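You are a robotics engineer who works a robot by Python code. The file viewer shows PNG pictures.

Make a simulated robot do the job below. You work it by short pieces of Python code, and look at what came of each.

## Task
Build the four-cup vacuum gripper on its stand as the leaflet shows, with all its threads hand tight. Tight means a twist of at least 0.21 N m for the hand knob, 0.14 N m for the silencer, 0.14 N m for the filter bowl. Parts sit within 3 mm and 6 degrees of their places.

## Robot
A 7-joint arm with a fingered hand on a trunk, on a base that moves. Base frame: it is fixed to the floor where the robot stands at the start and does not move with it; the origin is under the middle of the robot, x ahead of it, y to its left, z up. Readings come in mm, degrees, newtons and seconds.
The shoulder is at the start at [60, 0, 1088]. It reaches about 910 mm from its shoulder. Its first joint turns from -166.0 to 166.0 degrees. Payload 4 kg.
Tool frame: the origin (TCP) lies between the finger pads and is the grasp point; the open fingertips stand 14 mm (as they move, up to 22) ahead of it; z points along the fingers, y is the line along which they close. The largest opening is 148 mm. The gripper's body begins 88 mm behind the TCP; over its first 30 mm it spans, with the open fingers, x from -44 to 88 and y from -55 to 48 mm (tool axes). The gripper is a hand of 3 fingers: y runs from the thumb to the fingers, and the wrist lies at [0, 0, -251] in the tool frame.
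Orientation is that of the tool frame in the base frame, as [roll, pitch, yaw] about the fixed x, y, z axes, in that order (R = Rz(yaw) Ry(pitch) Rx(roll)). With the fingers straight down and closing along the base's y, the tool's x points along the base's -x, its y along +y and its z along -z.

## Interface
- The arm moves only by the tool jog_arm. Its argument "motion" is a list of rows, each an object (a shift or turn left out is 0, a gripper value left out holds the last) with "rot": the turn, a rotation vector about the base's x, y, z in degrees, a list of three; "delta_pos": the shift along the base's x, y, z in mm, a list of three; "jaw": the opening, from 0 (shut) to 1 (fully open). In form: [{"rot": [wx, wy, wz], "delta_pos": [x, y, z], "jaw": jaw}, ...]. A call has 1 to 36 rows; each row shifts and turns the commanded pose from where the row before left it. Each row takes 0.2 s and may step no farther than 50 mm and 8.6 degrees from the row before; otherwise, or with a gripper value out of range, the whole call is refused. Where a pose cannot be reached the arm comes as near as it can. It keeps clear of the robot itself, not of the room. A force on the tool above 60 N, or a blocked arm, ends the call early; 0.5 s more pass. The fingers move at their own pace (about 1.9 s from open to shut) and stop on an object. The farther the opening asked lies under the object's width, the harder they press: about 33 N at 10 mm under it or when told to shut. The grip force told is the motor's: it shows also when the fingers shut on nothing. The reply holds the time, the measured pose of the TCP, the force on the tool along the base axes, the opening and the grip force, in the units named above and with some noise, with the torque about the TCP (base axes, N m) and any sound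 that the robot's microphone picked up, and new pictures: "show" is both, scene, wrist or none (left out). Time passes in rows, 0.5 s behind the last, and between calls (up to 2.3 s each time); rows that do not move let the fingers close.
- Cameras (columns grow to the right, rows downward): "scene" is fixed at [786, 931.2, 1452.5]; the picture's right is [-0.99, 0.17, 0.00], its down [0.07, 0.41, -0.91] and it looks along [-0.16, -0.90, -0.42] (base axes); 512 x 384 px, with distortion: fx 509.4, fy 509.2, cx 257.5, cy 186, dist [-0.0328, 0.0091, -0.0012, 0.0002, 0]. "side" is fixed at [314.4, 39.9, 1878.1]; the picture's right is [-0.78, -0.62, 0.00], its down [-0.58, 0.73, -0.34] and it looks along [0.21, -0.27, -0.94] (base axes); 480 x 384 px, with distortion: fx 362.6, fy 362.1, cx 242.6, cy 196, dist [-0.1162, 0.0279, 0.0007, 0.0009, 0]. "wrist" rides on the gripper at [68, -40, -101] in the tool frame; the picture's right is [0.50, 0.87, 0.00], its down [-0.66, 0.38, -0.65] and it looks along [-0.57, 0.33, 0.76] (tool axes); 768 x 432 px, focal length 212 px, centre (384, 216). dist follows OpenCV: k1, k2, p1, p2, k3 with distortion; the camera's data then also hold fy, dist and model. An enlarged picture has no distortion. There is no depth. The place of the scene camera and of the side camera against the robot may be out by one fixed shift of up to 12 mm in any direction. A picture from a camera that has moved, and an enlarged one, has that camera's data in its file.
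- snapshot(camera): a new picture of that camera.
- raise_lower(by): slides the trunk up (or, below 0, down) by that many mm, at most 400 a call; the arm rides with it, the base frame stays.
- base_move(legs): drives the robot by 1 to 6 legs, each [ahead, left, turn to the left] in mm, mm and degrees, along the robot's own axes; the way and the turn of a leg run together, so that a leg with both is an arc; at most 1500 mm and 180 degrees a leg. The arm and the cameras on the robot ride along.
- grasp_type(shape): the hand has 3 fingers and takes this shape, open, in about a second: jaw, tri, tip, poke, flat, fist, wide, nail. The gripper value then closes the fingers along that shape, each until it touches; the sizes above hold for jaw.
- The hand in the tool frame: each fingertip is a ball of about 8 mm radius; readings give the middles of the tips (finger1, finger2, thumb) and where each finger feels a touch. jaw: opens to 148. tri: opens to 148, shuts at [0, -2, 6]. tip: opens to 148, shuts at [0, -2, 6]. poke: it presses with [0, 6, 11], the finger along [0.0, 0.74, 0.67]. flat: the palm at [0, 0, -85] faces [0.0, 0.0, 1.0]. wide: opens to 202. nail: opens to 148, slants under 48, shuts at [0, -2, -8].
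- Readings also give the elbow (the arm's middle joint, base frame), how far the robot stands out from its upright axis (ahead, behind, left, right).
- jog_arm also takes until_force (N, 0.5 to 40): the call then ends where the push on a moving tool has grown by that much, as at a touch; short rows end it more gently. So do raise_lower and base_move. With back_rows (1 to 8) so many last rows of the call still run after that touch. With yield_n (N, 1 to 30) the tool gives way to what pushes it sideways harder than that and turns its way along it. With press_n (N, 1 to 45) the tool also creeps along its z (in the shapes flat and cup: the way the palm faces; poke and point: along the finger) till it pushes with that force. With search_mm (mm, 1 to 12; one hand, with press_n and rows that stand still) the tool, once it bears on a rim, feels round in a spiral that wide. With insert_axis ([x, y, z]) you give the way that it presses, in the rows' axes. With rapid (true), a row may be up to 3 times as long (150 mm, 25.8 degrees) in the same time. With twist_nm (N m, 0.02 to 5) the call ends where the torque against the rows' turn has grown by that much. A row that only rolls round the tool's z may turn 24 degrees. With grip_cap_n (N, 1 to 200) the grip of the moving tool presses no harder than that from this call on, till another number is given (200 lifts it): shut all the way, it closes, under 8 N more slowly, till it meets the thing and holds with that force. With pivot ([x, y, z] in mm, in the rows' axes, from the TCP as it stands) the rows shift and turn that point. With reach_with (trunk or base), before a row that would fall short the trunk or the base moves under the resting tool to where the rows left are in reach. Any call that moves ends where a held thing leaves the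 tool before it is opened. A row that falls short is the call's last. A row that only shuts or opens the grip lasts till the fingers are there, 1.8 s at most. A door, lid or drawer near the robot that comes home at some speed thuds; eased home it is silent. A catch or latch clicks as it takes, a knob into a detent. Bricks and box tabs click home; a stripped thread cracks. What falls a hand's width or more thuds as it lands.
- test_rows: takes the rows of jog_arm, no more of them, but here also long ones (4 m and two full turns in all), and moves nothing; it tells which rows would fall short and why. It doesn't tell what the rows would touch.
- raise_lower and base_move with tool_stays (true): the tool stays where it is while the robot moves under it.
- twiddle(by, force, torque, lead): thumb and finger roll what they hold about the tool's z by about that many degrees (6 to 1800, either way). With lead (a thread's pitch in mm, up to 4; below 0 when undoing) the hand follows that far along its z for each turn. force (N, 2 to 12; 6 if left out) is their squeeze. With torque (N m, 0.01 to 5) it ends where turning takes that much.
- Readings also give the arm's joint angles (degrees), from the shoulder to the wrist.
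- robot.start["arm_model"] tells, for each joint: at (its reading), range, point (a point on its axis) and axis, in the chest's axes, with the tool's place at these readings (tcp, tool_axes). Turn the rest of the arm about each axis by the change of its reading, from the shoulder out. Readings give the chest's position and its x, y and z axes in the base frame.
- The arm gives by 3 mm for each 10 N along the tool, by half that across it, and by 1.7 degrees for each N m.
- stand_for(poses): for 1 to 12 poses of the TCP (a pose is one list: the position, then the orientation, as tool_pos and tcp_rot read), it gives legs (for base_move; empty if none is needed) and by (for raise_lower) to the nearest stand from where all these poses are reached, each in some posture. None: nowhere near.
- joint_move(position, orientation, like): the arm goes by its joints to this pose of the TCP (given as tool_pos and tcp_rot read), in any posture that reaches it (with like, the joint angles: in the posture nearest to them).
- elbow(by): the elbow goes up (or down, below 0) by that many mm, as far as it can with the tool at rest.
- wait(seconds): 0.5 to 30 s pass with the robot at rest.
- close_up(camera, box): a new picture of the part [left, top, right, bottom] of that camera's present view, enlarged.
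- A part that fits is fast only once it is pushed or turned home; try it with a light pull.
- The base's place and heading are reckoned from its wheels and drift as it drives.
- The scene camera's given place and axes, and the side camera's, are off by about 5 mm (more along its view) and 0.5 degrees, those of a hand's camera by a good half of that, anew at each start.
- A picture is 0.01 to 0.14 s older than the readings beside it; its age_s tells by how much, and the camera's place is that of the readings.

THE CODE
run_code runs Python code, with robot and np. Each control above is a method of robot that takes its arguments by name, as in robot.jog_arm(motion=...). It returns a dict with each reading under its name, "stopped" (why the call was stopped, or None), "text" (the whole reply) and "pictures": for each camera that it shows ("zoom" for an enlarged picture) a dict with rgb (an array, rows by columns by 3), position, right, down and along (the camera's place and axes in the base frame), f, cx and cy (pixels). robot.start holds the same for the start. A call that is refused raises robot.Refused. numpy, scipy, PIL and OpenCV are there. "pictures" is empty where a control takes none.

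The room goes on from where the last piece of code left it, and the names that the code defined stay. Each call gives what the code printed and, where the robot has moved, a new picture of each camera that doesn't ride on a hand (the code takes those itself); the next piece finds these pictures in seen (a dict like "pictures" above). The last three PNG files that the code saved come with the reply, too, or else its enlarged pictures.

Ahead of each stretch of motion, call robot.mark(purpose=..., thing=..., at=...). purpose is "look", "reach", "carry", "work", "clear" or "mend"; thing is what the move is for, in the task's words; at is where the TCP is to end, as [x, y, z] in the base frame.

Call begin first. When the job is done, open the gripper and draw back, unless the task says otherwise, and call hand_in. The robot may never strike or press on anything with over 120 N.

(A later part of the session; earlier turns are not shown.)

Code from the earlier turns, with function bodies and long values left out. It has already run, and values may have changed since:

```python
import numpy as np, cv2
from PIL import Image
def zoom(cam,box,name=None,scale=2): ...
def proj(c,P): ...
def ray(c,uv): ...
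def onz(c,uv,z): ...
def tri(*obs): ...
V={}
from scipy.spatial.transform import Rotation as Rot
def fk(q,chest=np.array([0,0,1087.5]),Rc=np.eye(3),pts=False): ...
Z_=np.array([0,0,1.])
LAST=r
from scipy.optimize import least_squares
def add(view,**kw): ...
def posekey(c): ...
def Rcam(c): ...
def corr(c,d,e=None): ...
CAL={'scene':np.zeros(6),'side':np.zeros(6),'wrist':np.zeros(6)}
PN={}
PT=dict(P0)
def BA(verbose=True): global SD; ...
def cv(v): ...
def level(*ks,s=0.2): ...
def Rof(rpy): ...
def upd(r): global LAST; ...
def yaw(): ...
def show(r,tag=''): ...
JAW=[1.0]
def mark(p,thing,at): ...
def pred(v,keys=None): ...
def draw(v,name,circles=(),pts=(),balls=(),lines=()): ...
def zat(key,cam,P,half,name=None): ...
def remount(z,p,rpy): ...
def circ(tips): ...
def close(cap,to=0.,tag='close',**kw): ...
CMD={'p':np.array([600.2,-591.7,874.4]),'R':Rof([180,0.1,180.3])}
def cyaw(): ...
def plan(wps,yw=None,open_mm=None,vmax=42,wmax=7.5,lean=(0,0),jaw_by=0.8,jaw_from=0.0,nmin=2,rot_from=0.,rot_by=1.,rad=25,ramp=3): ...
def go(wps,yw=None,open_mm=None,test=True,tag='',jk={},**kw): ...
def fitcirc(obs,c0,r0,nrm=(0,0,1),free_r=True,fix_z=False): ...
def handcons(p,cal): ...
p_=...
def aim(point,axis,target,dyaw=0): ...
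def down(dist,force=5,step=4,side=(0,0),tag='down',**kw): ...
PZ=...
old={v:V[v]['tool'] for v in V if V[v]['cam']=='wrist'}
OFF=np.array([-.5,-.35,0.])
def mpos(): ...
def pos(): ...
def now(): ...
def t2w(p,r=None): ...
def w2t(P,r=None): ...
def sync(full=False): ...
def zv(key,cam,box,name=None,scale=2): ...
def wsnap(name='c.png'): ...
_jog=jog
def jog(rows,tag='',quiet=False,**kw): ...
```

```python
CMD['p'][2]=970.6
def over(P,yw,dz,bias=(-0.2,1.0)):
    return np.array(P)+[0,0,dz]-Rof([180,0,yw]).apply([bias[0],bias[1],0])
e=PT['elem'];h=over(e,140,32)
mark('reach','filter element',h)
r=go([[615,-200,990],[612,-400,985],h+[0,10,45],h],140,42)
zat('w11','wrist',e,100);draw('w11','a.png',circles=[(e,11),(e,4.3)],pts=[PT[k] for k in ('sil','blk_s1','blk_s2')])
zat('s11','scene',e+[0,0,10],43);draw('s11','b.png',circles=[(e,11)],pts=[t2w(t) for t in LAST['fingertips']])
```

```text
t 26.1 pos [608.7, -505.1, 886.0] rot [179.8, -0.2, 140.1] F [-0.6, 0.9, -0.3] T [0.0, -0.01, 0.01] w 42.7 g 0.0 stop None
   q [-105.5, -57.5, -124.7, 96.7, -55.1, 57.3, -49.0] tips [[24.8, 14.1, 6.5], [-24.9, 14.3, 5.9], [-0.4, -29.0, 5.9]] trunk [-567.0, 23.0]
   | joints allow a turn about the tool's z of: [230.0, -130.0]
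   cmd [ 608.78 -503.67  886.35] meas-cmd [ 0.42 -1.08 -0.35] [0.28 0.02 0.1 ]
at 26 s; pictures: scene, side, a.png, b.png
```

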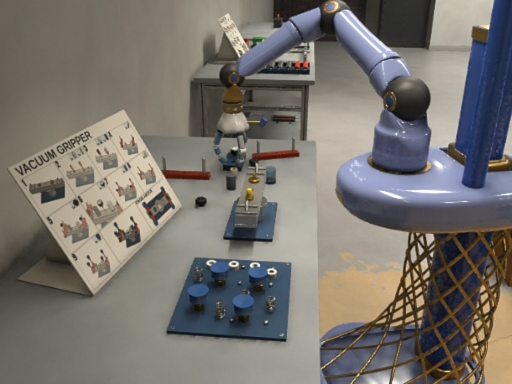

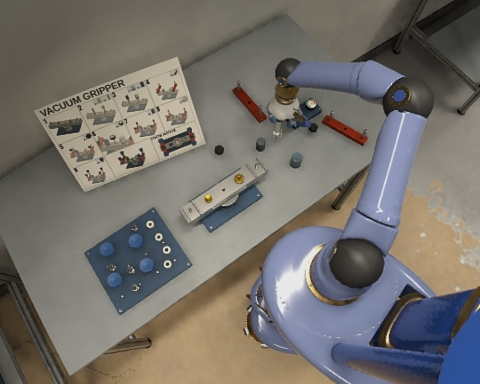

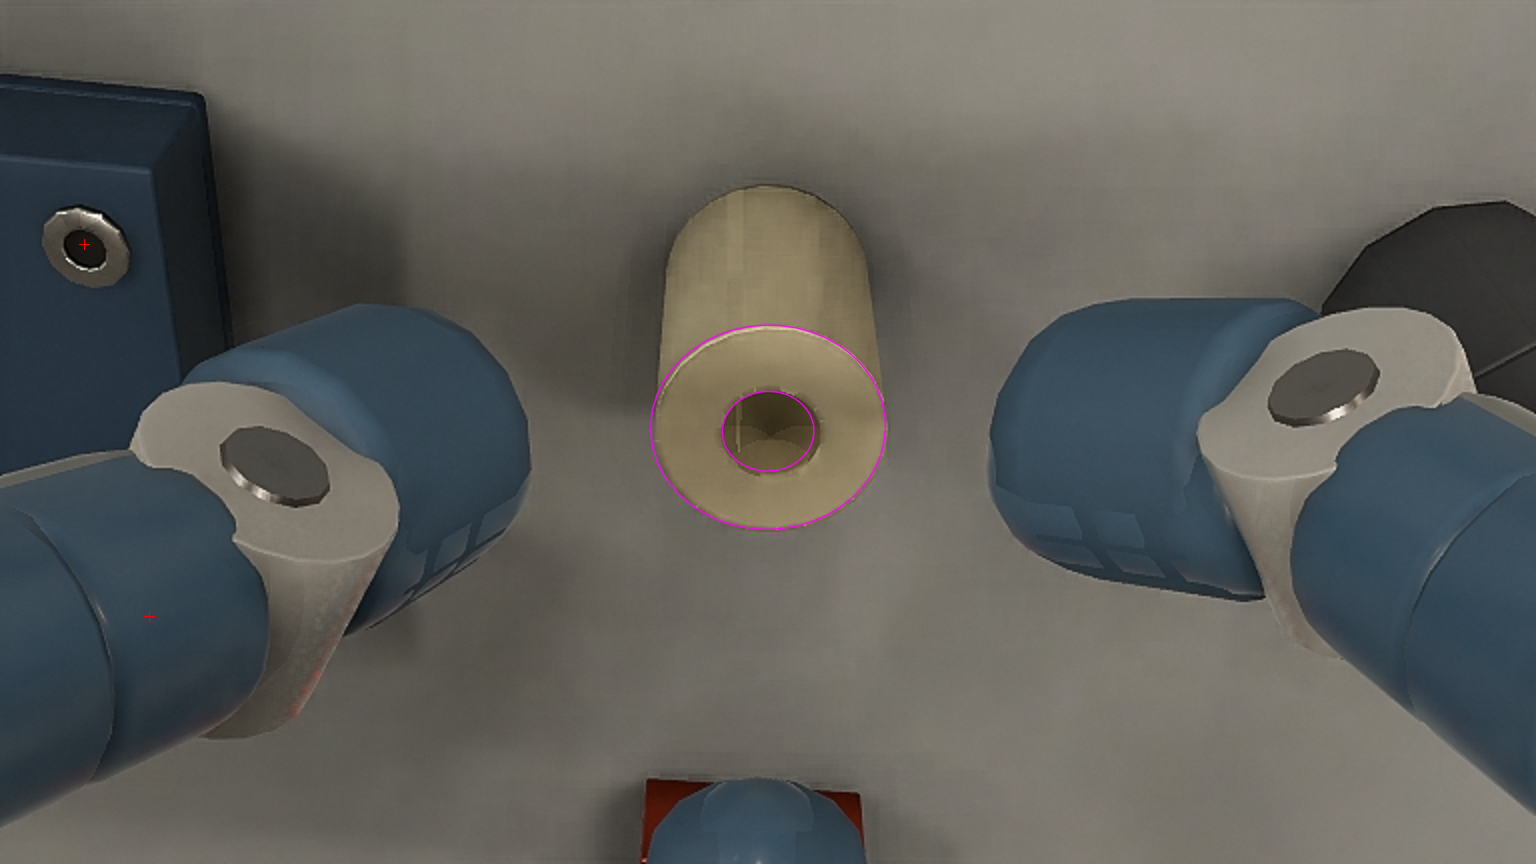

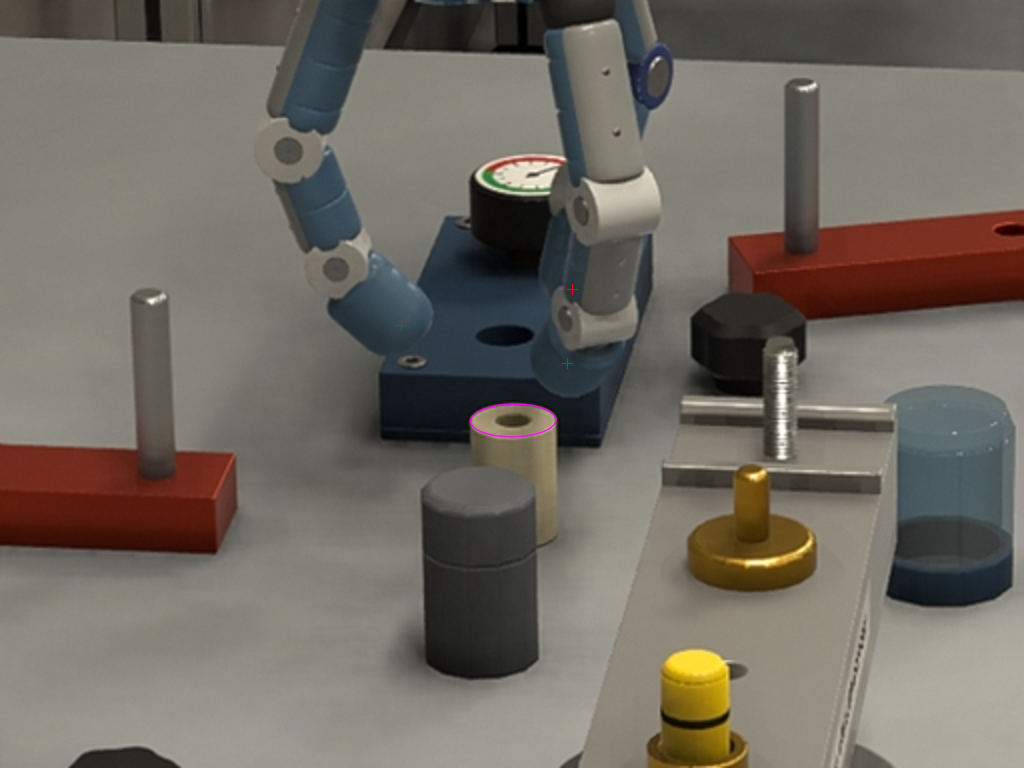

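```python
g=over(e,140,-6);mark('reach','filter element',g)
r=go([g],140,34,vmax=16,test=False)
r=close(12)
zat('w12','wrist',e,64,'c.png')
sp=PT['spig'];h=over(sp,140,10+24.7)
mark('carry','filter element',h)
if 15<r['width']<24:
    r=go([g+[0,0,90],[600,-400,992],[h[0]+2,h[1]-30,990],h],140)
    zat('w13','wrist',sp+[0,0,12],80,'a.png');zat('s13','scene',sp+[0,0,15],43,'b.png')
```

```text
t 27.1 pos [608.7, -503.7, 846.7] rot [179.8, -0.3, 140.1] F [0.2, 0.2, 0.5] T [-0.03, -0.01, -0.01] w 33.9 g 0.2 stop None
   q [-107.1, -61.4, -127.7, 96.5, -58.7, 54.1, -47.1] tips [[19.1, 11.4, 5.7], [-19.4, 11.2, 5.5], [-0.1, -24.2, 5.0]] trunk [-567.0, 23.0]
   | joints allow a turn about the tool's z of: [230.0, -130.0]
   cmd [ 608.78 -503.67  848.35] meas-cmd [ 0.42  0.32 -1.65] [0.35 0.1  0.1 ]
close t 28.5 pos [608.5, -503.7, 847.0] rot [179.8, -0.2, 140.1] F [0.6, -0.2, 0.2] T [0.02, 0.0, 0.01] w 19.1 g 12.1 stop None
   q [-107.1, -61.3, -127.7, 96.6, -58.7, 54.0, -47.1] tips [[13.4, 6.0, 5.3], [-13.7, 9.4, 5.2], [-0.2, -15.7, 5.1]] trunk [-567.0, 23.0]
   | mean force: [0.14, 0.04, 0.29]
   | touch: [[7.7, 5.3, 5.2], [-9.9, 5.9, 6.4], [-1.5, -9.8, 5.2]]
   | joints allow a turn about the tool's z of: [230.0, -130.0]
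   cmd [ 608.78 -503.67  848.35] meas-cmd [ 0.22  0.32 -1.35] [0.28 0.02 0.1 ]
   tip circle (array([-1.12, -0.01]), np.float64(15.71371680997656))
 t 31.1 pos [584.0, -270.0, 971.1] rot [-179.8, -0.2, 140.0] F [0.3, 0.3, 0.1] T [0.02, 0.0, -0.05] w 19.4 g 12.0 stop None
   q [-114.4, -35.9, -110.8, 122.0, -43.4, 52.9, -21.1] tips [[13.4, 6.0, 5.3], [-15.1, 8.1, 5.0], [-0.2, -15.7, 5.1]] trunk [-567.0, 23.0]
   | touch: [[6.8, 6.2, 4.7], [-10.4, 6.1, 5.2], [-2.2, -10.1, 5.4]]
   | joints allow a turn about the tool's z of: [210.0, -170.0]
   cmd [ 585.38 -269.57  971.44] meas-cmd [-0.88 -0.08 -0.34] [-0.02  0.28  0.  ]
at 31 s; pictures: scene, side, c.png, a.png, b.png
```

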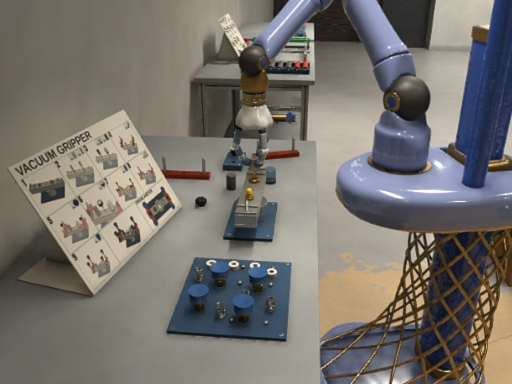

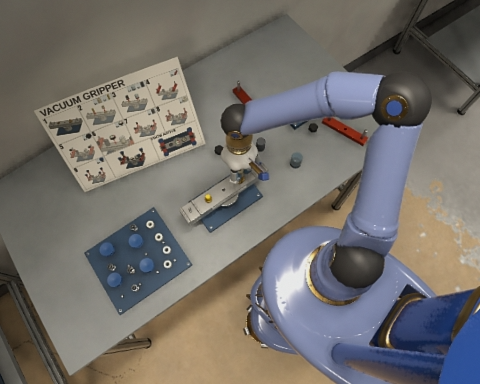

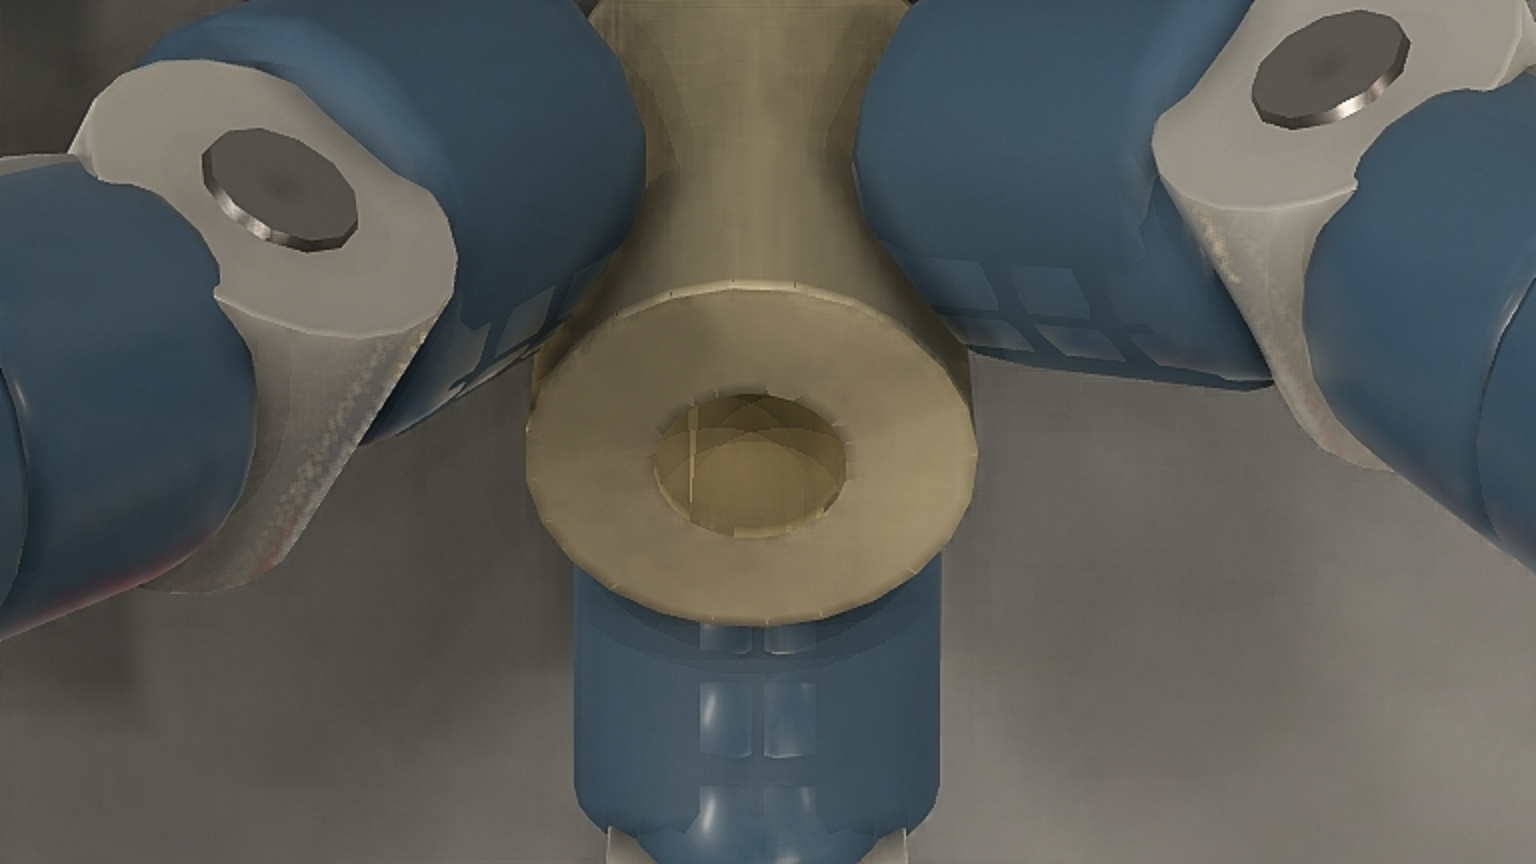

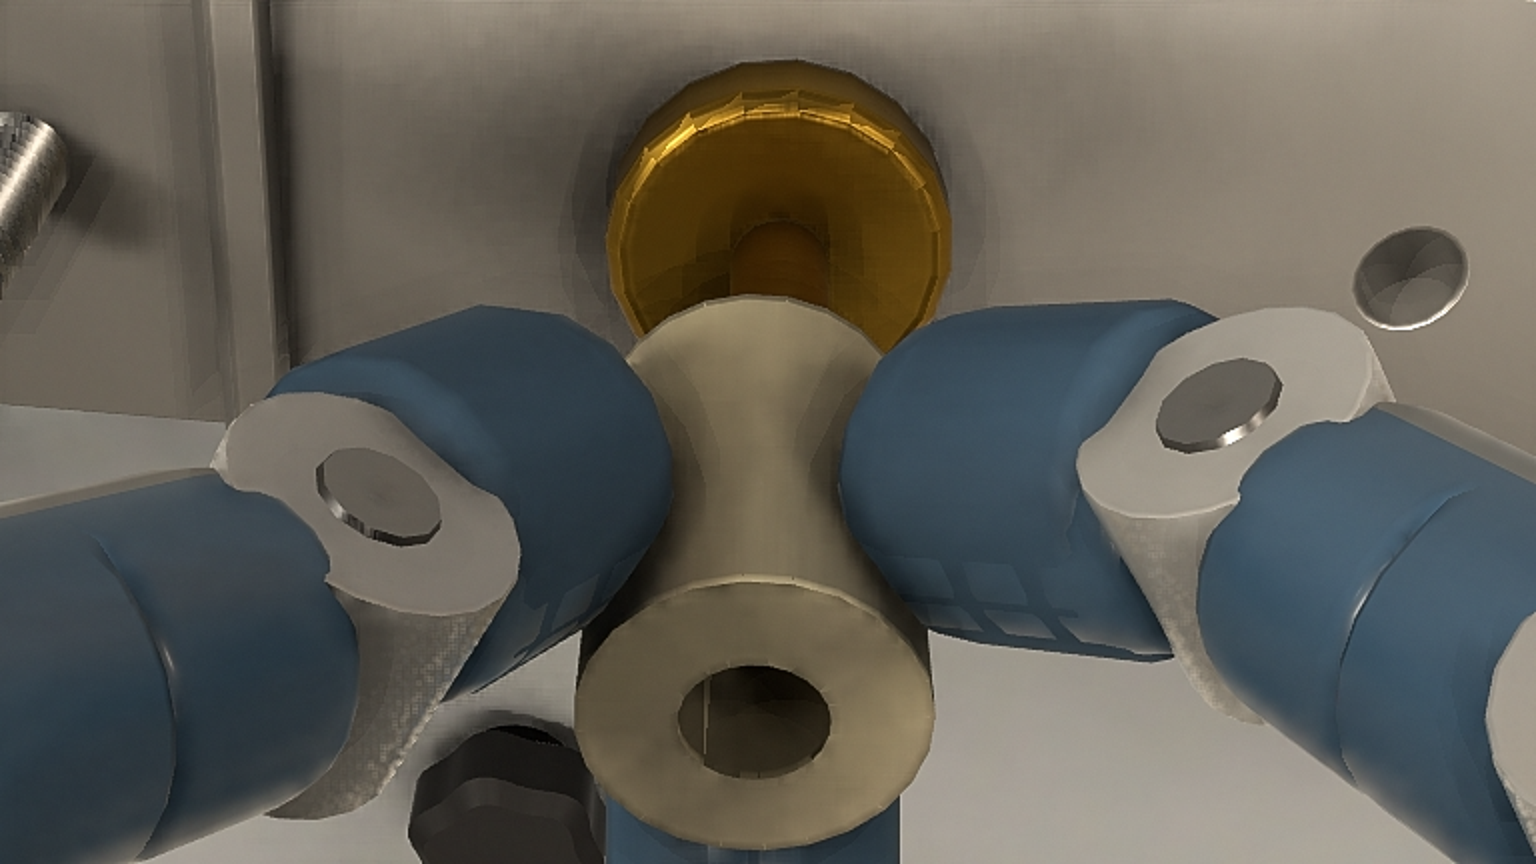

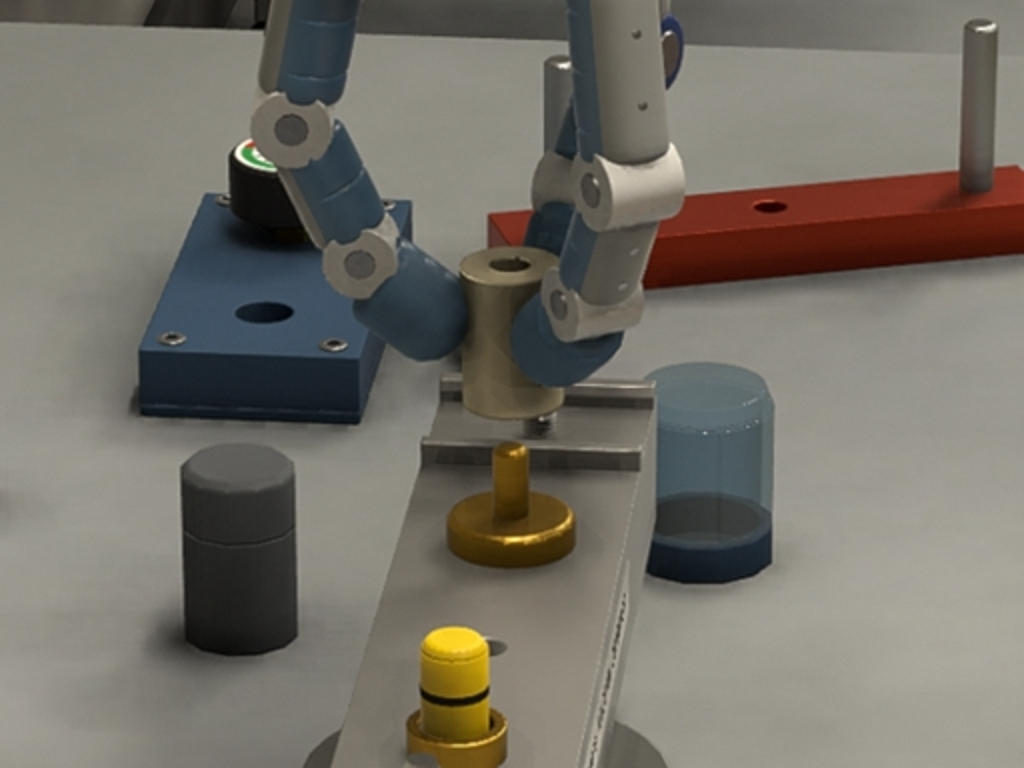

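```python
def relock(view,**kw):
    c=V[view];pk=posekey(c)
    def f(d):
        cc=corr(c,CAL['wrist'],d);r=list(d/np.array([.7,.7,.7,.08,.08,.08]))
        for k,uv in kw.items():
            P=PT[k];r+=list((proj(cc,P)-uv)*np.linalg.norm(P-cc['position'])/cc['f']/.2)
        return r
    s=least_squares(f,np.zeros(6));PN[pk]=s.x;sh=Rcam(c)@s.x[:3];print('relock shift',sh,'res',np.round(s.fun[6:]*.2,2));return sh
sh=relock('w13',ghole=(1411,278))
top,res=tri((cv('w13'),(755,722)),(cv('s13'),(509,264)));print('top',top,res)
b_,rb,e_=fitcirc({'w13':[(760,295),(700,303),(820,306),(650,334),(868,340)],'s13':[(463,402),(485,415),(513,419),(542,414),(564,401)]},top-[0,0,30],11);print('bottom',b_,rb,e_)
t_,rt,e_=fitcirc({'w13':[(608,245),(951,245),(640,330),(925,325)],'s13':[(447,520),(576,520),(512,492)]},PT['spig']-[0,0,16],14,fix_z=True);print('boss',t_,rt,e_,PT['spig'])
print(proj(cv('s13'),PT['spig']),proj(cv('w13'),PT['spig']-[0,0,15]))
draw('w13','a.png',circles=[(b_,rb),(t_,rt),(top,11),(PT['spig']-[0,0,15.3],3.8)]);draw('s13','b.png',circles=[(b_,rb),(t_,rt),(top,11),(PT['spig'],3)])
```

```text
relock shift [-0.49 -0.53 -0.43] res [-0.05 -0.04]
top [ 586.36 -270.62  978.99] [np.float64(0.007604901543735813), np.float64(0.007604901543724136)]
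bottom [ 585.69 -270.4   947.6 ] 10.890060334508712 0.14101516250047647
boss [ 586.25 -268.4   920.73] 14.072363859676022 0.19913820776574895 [ 586.17 -268.93  936.74]
[511.64 447.5 ] [774.61 258.25]
at 31 s; pictures: a.png, b.png
```

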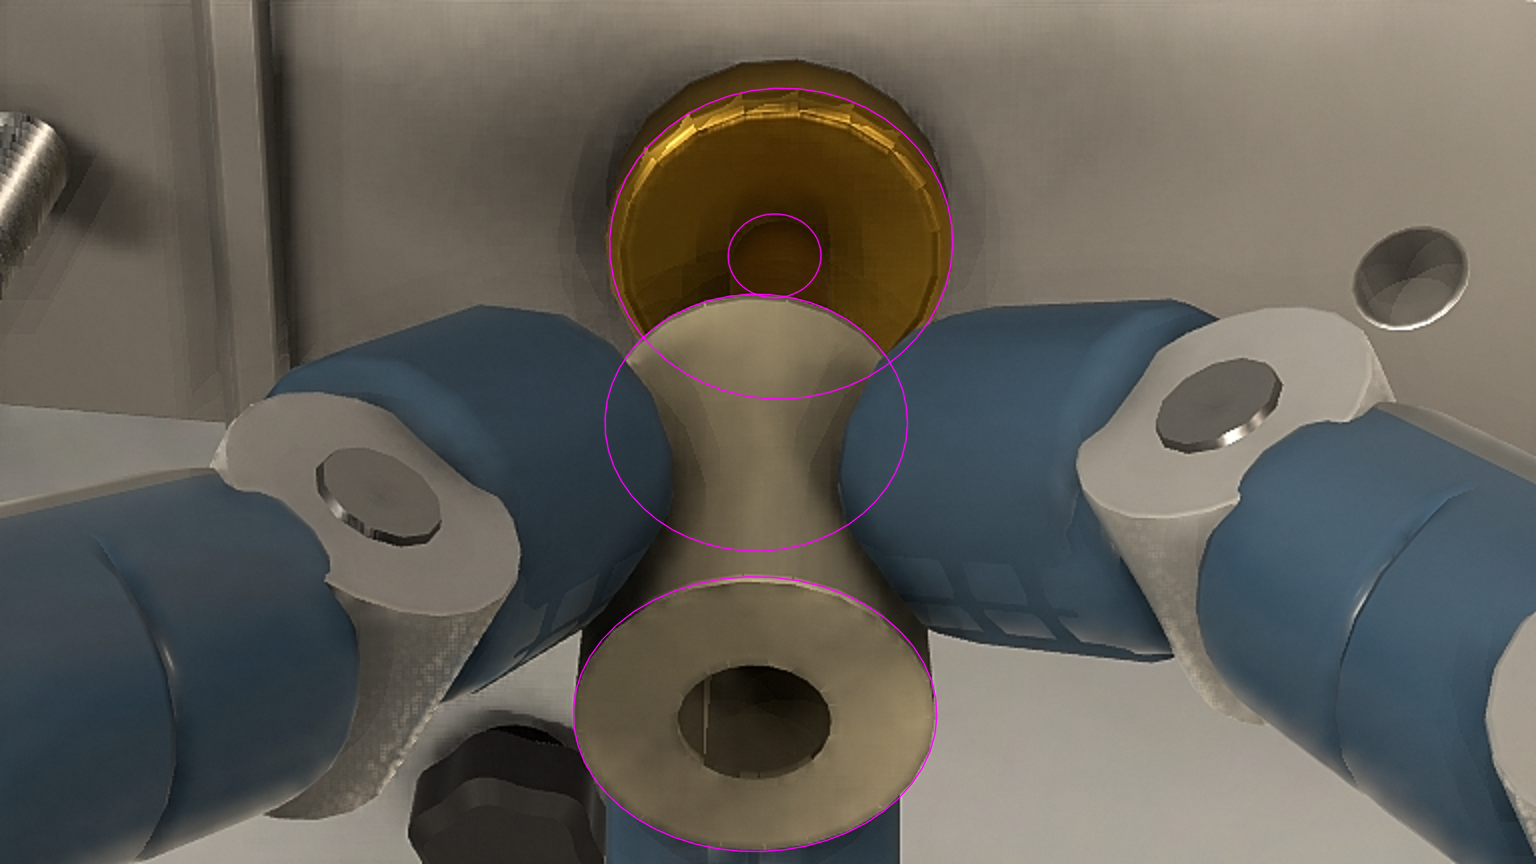

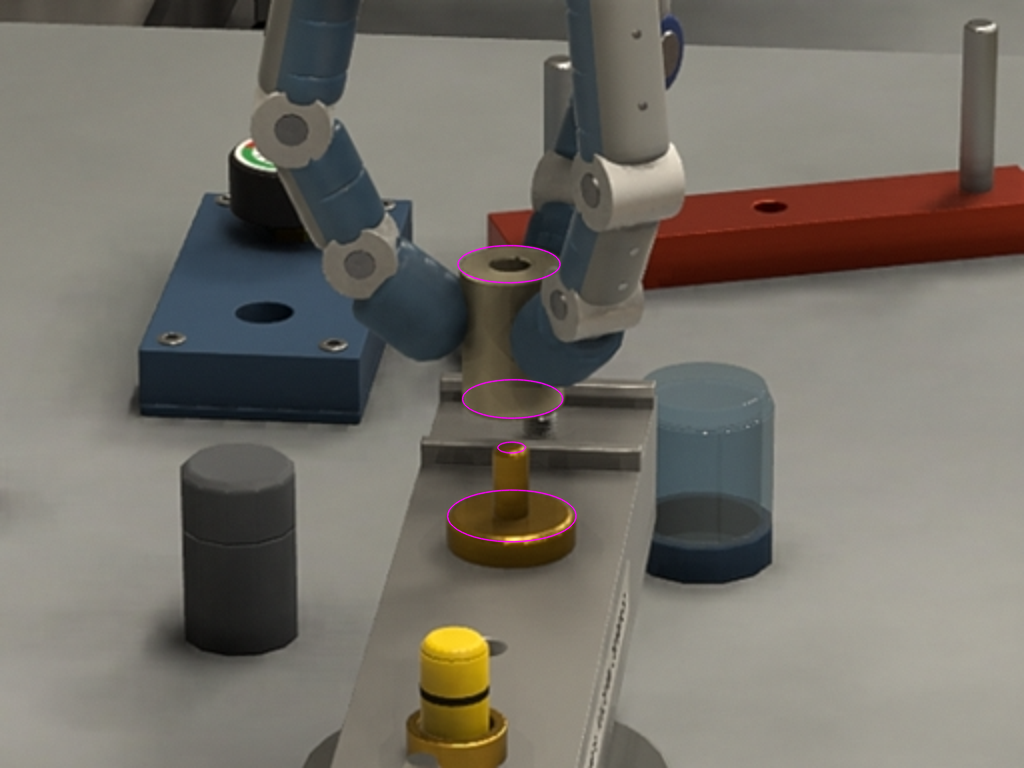

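```python
def aim(point,axis,target,dyaw=0):
    axis=np.array(axis,float)/np.linalg.norm(axis);dR=Rot.from_rotvec([0,0,np.radians(dyaw)])*Rot.from_rotvec(np.cross(axis,Z_))
    Rn=dR*CMD['R'];y=Rn.as_euler('xyz',degrees=True)[2];y=cyaw()+dyaw+((y-cyaw()-dyaw+180)%360-180)
    ln=np.degrees((Rn*Rof([180,0,y]).inv()).as_rotvec())[:2]
    v=np.array(point)-pos()
    return CMD['p']+(np.array(target)-dR.apply(v)-pos()),y,tuple(ln)
FB=np.array([586.3,-268.5,921.4])
tp,y,ln=aim(b_,top-b_,[FB[0],FB[1],939]);print(tp,y,ln)
hb=b_[2]-pos()[2]
mark('carry','filter element',tp-[0,0,17.6])
rows=plan([tp],y,lean=ln,vmax=5)+[{'delta_pos':[0,0,-3]}]*5+[{'delta_pos':[0,0,-1.5]}]*5
r=jog(rows,'lower',until_force=5)
print('bottom z',pos()[2]+hb)
zat('w14','wrist',FB+[0,0,20],80,'a.png');zat('s14','scene',FB+[0,0,20],43,'b.png')
```

```text
[ 585.48 -267.5   962.81] 139.99501554974427 (np.float64(-0.4105155166486307), np.float64(-1.2271239499242232))
lower t 33.8 pos [585.1, -267.8, 944.5] rot [179.3, 0.8, 140.0] F [-0.9, -0.7, 1.2] T [0.0, 0.01, 0.0] w 20.0 g 12.5 stop stopped in row 11: the force on the tool changed by as much as was asked; the commanded pose now lies on the row's line, as far along as the tool got
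   q [-117.3, -37.6, -114.8, 124.1, -48.1, 48.2, -17.3] tips [[11.9, 7.8, 4.8], [-14.4, 8.6, 4.8], [-0.2, -15.7, 5.1]] trunk [-567.0, 23.0]
   | touch: [[6.7, 6.4, 5.0], [-10.1, 6.4, 4.8], [-1.7, -9.7, 4.9]]
   | joints allow a turn about the tool's z of: [210.0, -170.0]
   | stopped in row 11: the force on the tool changed by as much as was asked; the commanded pose now lies on the row's line, as far along as the tool got
   cmd [ 585.48 -267.5   944.5 ] meas-cmd [0.12 0.05 0.  ] [0.43 0.16 0.01]
bottom z 920.762318535548
at 34 s; pictures: scene, side, a.png, b.png
```

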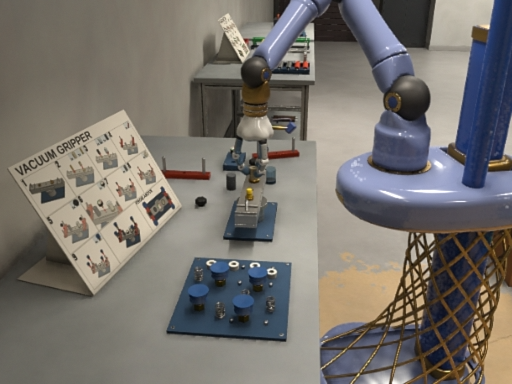

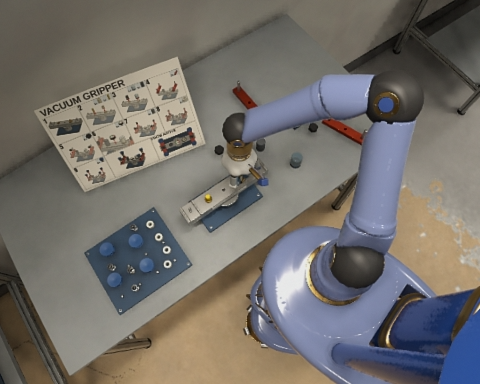

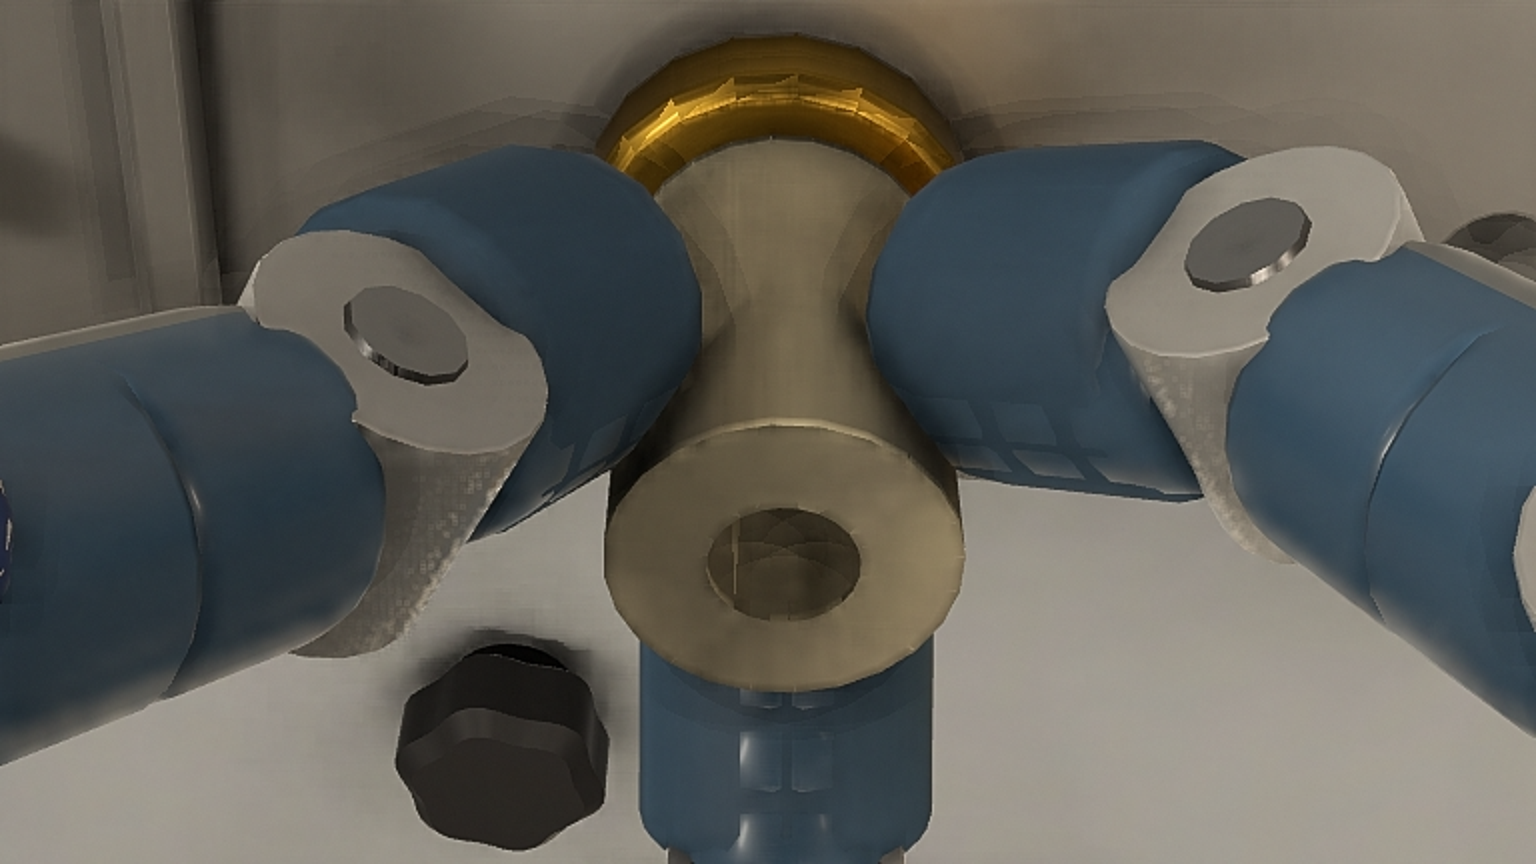

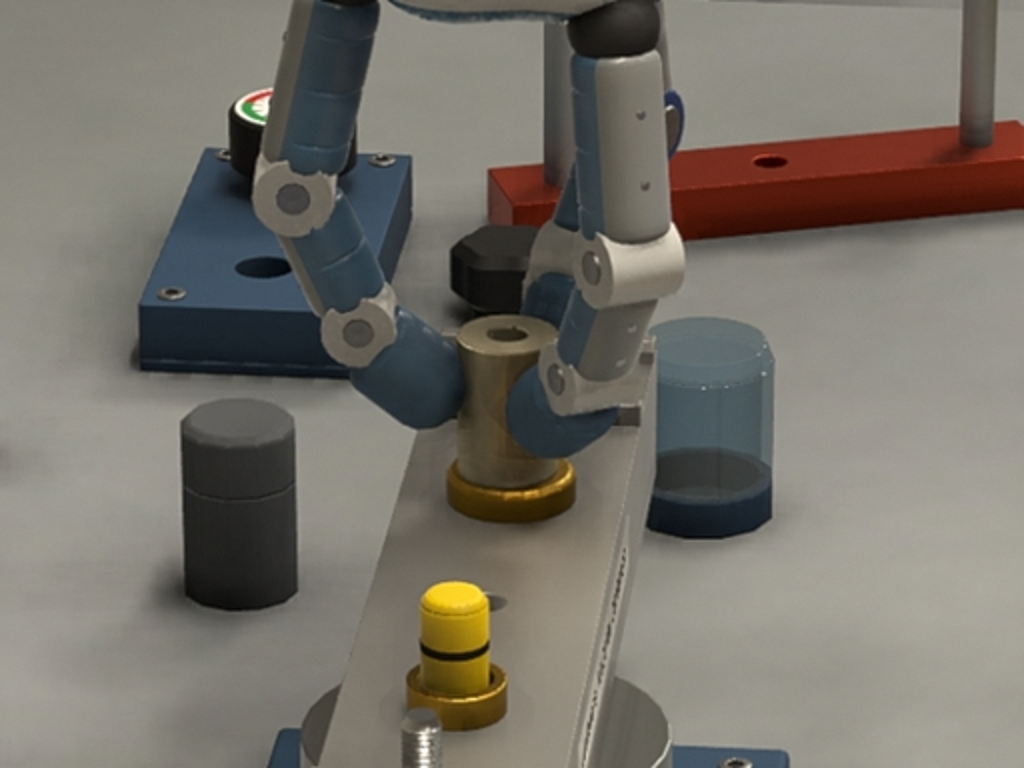

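```python
def release(to,up,tag='release',thing='',w0=None):
    w0=w0 or LAST['width']
    mark('clear',thing,CMD['p']+[0,0,up])
    rows=[{'jaw':float(min(to,w0+7)/148)},{'jaw':float(to/148),'delta_pos':[0,0,1]}]
    rem=up-1;s=5
    while rem>0:
        d=min(s,rem);rows.append({'delta_pos':[0,0,float(d)]});rem-=d;s=min(s*2,25)
    return jog(rows,tag)
r=release(38,30,thing='filter element')
zat('s15','scene',FB+[0,0,20],43,'c.png')
b=PT['bowl'];h=over(b,140,30,bias=(-.2,.5))
mark('reach','filter bowl',h)
r=go([[575,-290,992],[530,-410,980],h+[4,8,40],h],140,56)
zat('w16','wrist',b,100);draw('w16','a.png',circles=[(b-[0,0,2],17),(np.r_[b[:2],823.5],17.3)])
zat('s16','scene',b+[0,0,0],43);draw('s16','b.png',circles=[(b-[0,0,2],17),(np.r_[b[:2],823.5],17.3)])
```

```text
release t 35.8 pos [584.7, -268.6, 976.0] rot [179.3, 0.9, 140.0] F [0.1, -0.7, -0.2] T [0.0, -0.01, 0.0] w 38.0 g 0.0 stop None
   q [-113.3, -35.1, -109.5, 122.9, -43.7, 51.8, -20.4] tips [[22.9, 14.4, 5.6], [-22.8, 13.0, 6.4], [-0.1, -27.5, 5.9]] trunk [-567.0, 23.0]
   | joints allow a turn about the tool's z of: [210.0, -170.0]
   cmd [ 585.48 -267.5   974.5 ] meas-cmd [-0.28 -0.75  1.5 ] [0.37 0.09 0.01]
 t 38.4 pos [504.5, -456.6, 900.4] rot [-180.0, -0.7, 140.2] F [0.8, -0.5, 0.3] T [-0.01, -0.01, 0.0] w 55.6 g 0.0 stop None
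   q [-90.6, -46.1, -119.7, 122.0, -56.9, 48.3, -43.1] tips [[31.5, 18.2, 6.1], [-31.8, 18.5, 5.9], [-0.2, -36.9, 6.1]] trunk [-567.0, 23.0]
   | joints allow a turn about the tool's z of: [230.0, -140.0]
   cmd [ 504.34 -456.12  898.55] meas-cmd [ 0.66 -0.13  1.85] [0.45 0.54 0.2 ]
at 38 s; pictures: scene, side, c.png, a.png, b.png
```

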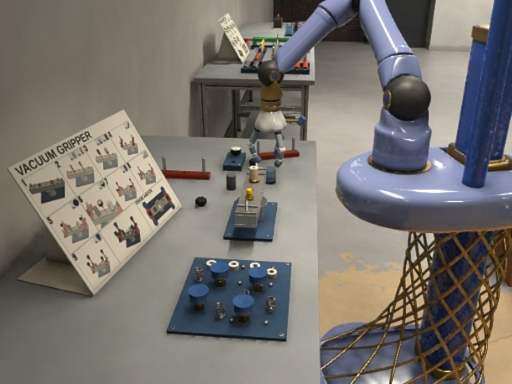

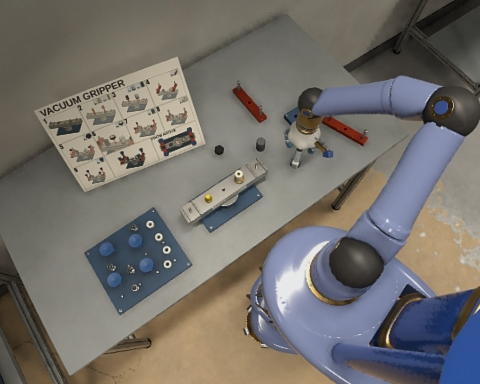

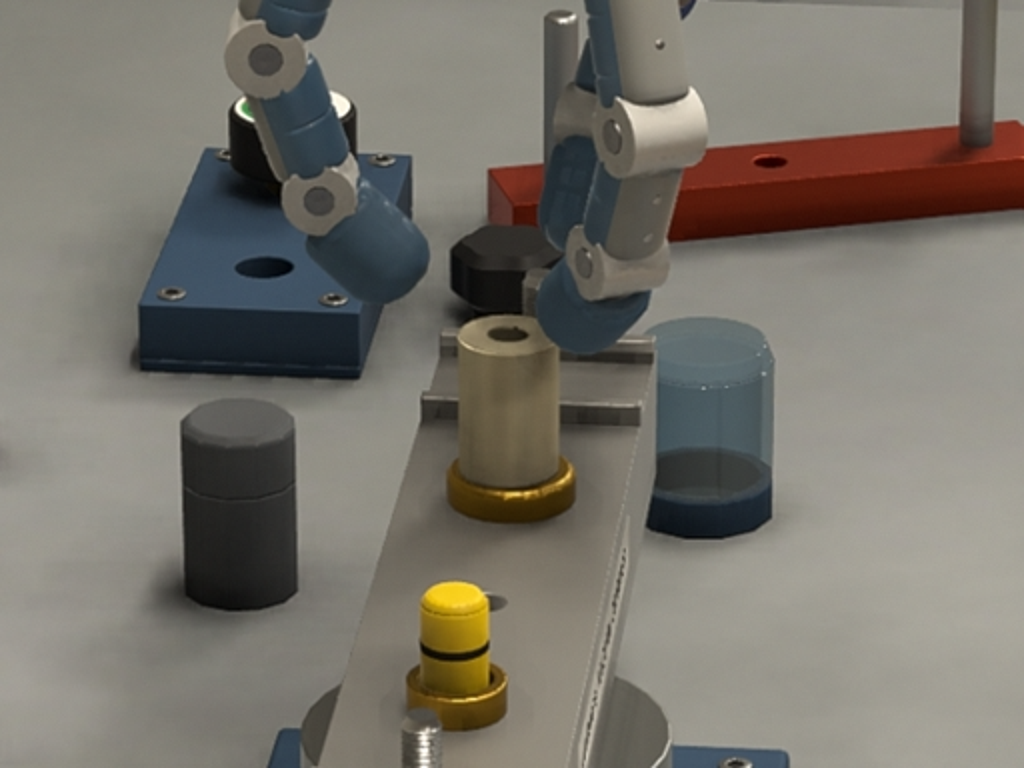

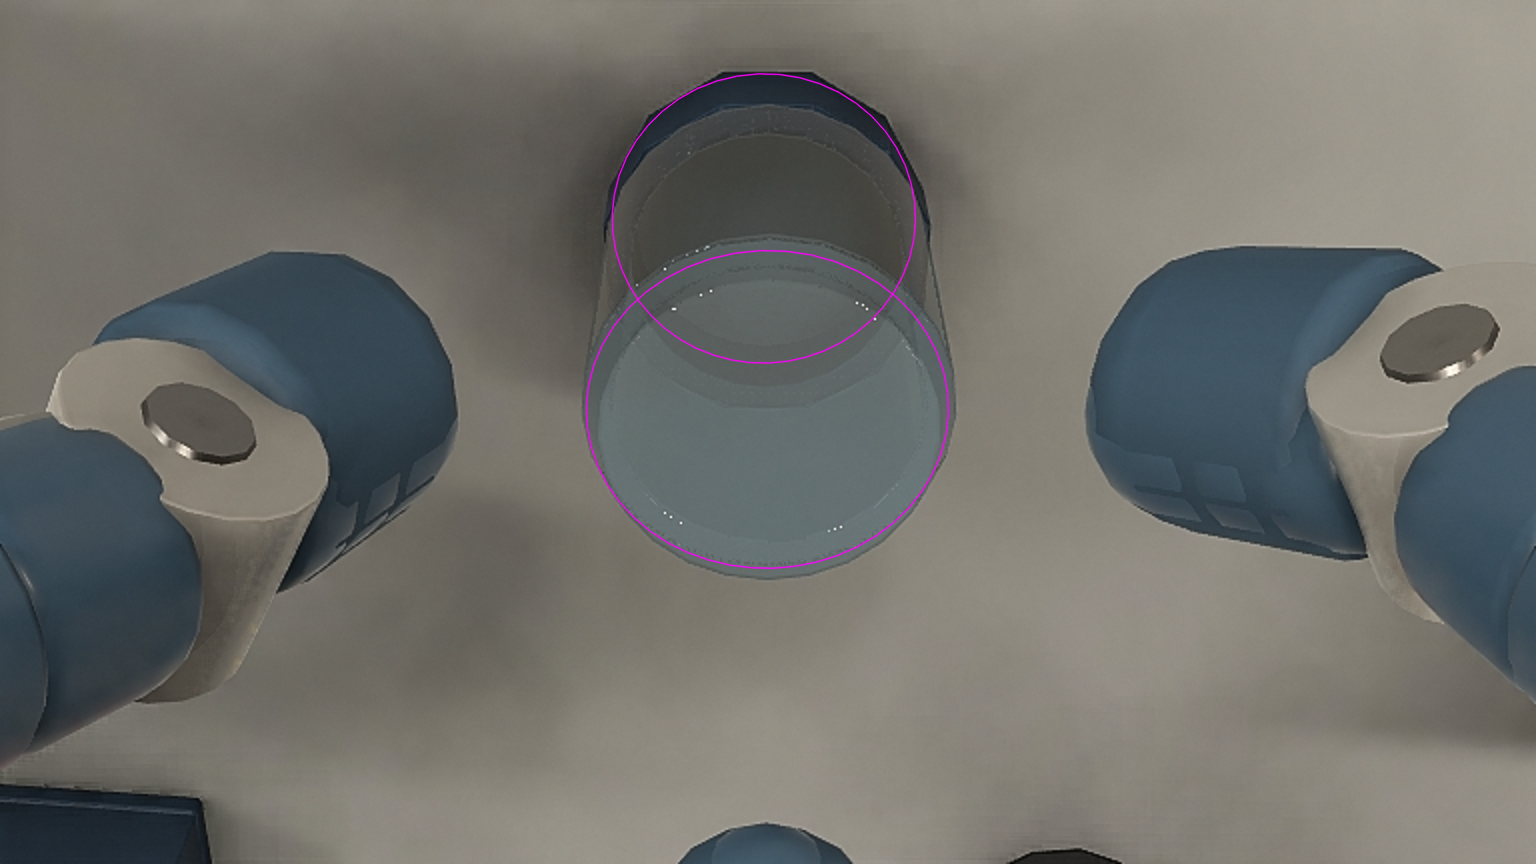

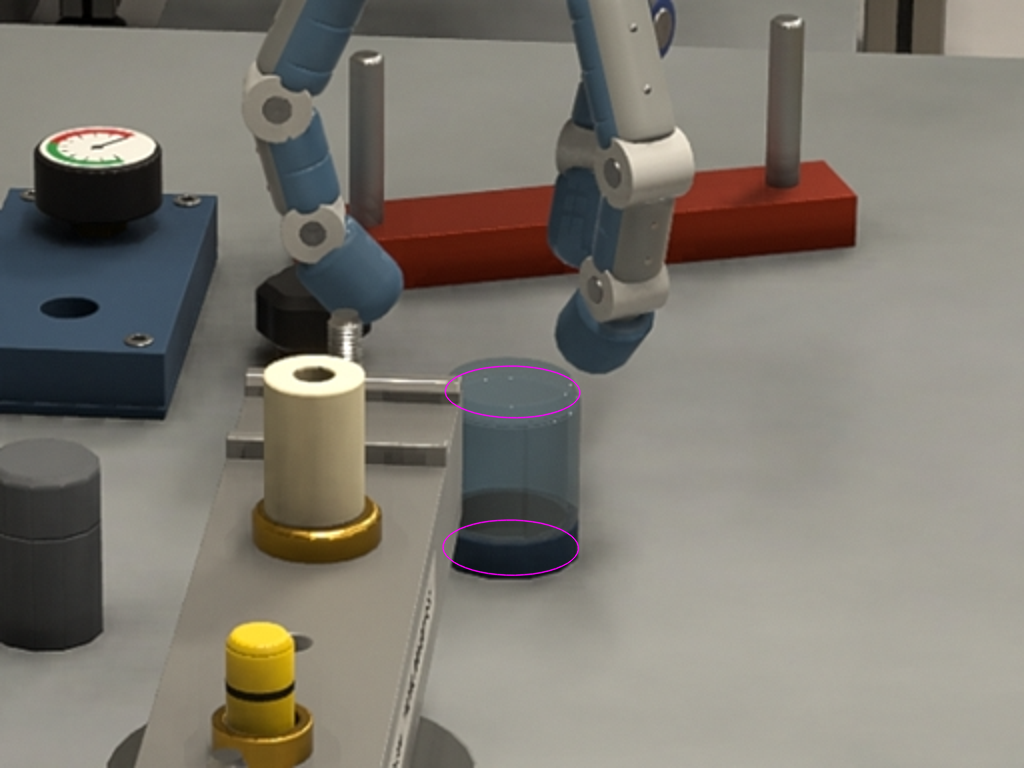

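```python
CMD['R']=Rot.from_rotvec(np.radians([.4,.25,.05]))*CMD['R'];CMD['p'][2]+=1.3
b=np.array([505.1,-455.8,869.5]);g=over(b,140,-6,bias=(-.3,.3));mark('reach','filter bowl',g)
r=go([g],140,46,vmax=16,test=False)
r=close(15)
h=over(FB,140,0,bias=(-.3,.3));h[2]=1002
mark('carry','filter bowl',h)
if 28<r['width']<38:
    r=go([g+[0,0,120],[545,-370,1018],[h[0]-5,h[1]-14,1014],h],140)
    zat('w17','wrist',FB+[0,0,42],100,'a.png');zat('s17','scene',FB+[0,0,42],43,'b.png')
```

```text
t 39.5 pos [503.1, -457.7, 864.6] rot [-179.8, 0.2, 140.1] F [-0.8, -0.7, 0.6] T [-0.05, 0.02, -0.03] w 47.5 g 0.1 stop None
   q [-94.2, -49.4, -125.1, 122.6, -63.5, 44.2, -38.3] tips [[26.4, 16.0, 6.1], [-24.9, 15.0, 6.0], [0.3, -31.0, 6.0]] trunk [-567.0, 23.0]
   | joints allow a turn about the tool's z of: [220.0, -140.0]
   cmd [ 504.68 -455.84  863.5 ] meas-cmd [-1.08 -1.51  1.1 ] [-0.28 -0.02  0.1 ]
close t 41.0 pos [503.2, -457.7, 864.7] rot [-179.7, 0.2, 140.1] F [0.2, -0.5, -0.3] T [-0.01, 0.0, -0.01] w 32.3 g 15.3 stop None
   q [-94.1, -49.4, -125.1, 122.6, -63.5, 44.2, -38.3] tips [[19.5, 11.1, 5.1], [-18.1, 10.5, 5.0], [-0.1, -22.4, 5.0]] trunk [-567.0, 23.0]
   | mean force: [-0.12, -0.07, 0.1]
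   | touch: [[16.6, 8.7, 5.0], [-14.2, 8.9, 5.0], [1.4, -17.0, 5.4]]
   | joints allow a turn about the tool's z of: [220.0, -140.0]
   cmd [ 504.68 -455.84  863.5 ] meas-cmd [-0.98 -1.51  1.2 ] [-0.36  0.04  0.1 ]
   tip circle (array([ 0.88, -0.49]), np.float64(21.932179997095446))
 t 43.7 pos [586.8, -268.3, 1003.1] rot [-179.7, 0.2, 140.1] F [-0.6, 0.7, 0.0] T [-0.03, 0.0, -0.04] w 32.3 g 15.4 stop None
   q [-111.5, -33.1, -106.3, 120.0, -39.2, 56.8, -23.9] tips [[19.5, 11.1, 5.1], [-17.8, 10.6, 4.8], [-0.1, -22.4, 5.0]] trunk [-567.0, 23.0]
   | touch: [[15.0, 8.7, 5.3], [-13.3, 9.1, 4.5], [0.9, -17.2, 5.0]]
   | joints allow a turn about the tool's z of: [220.0, -170.0]
   cmd [ 585.88 -268.54 1002.  ] meas-cmd [1.42 0.59 1.1 ] [-0.36  0.04  0.1 ]
at 44 s; pictures: scene, side, a.png, b.png
```

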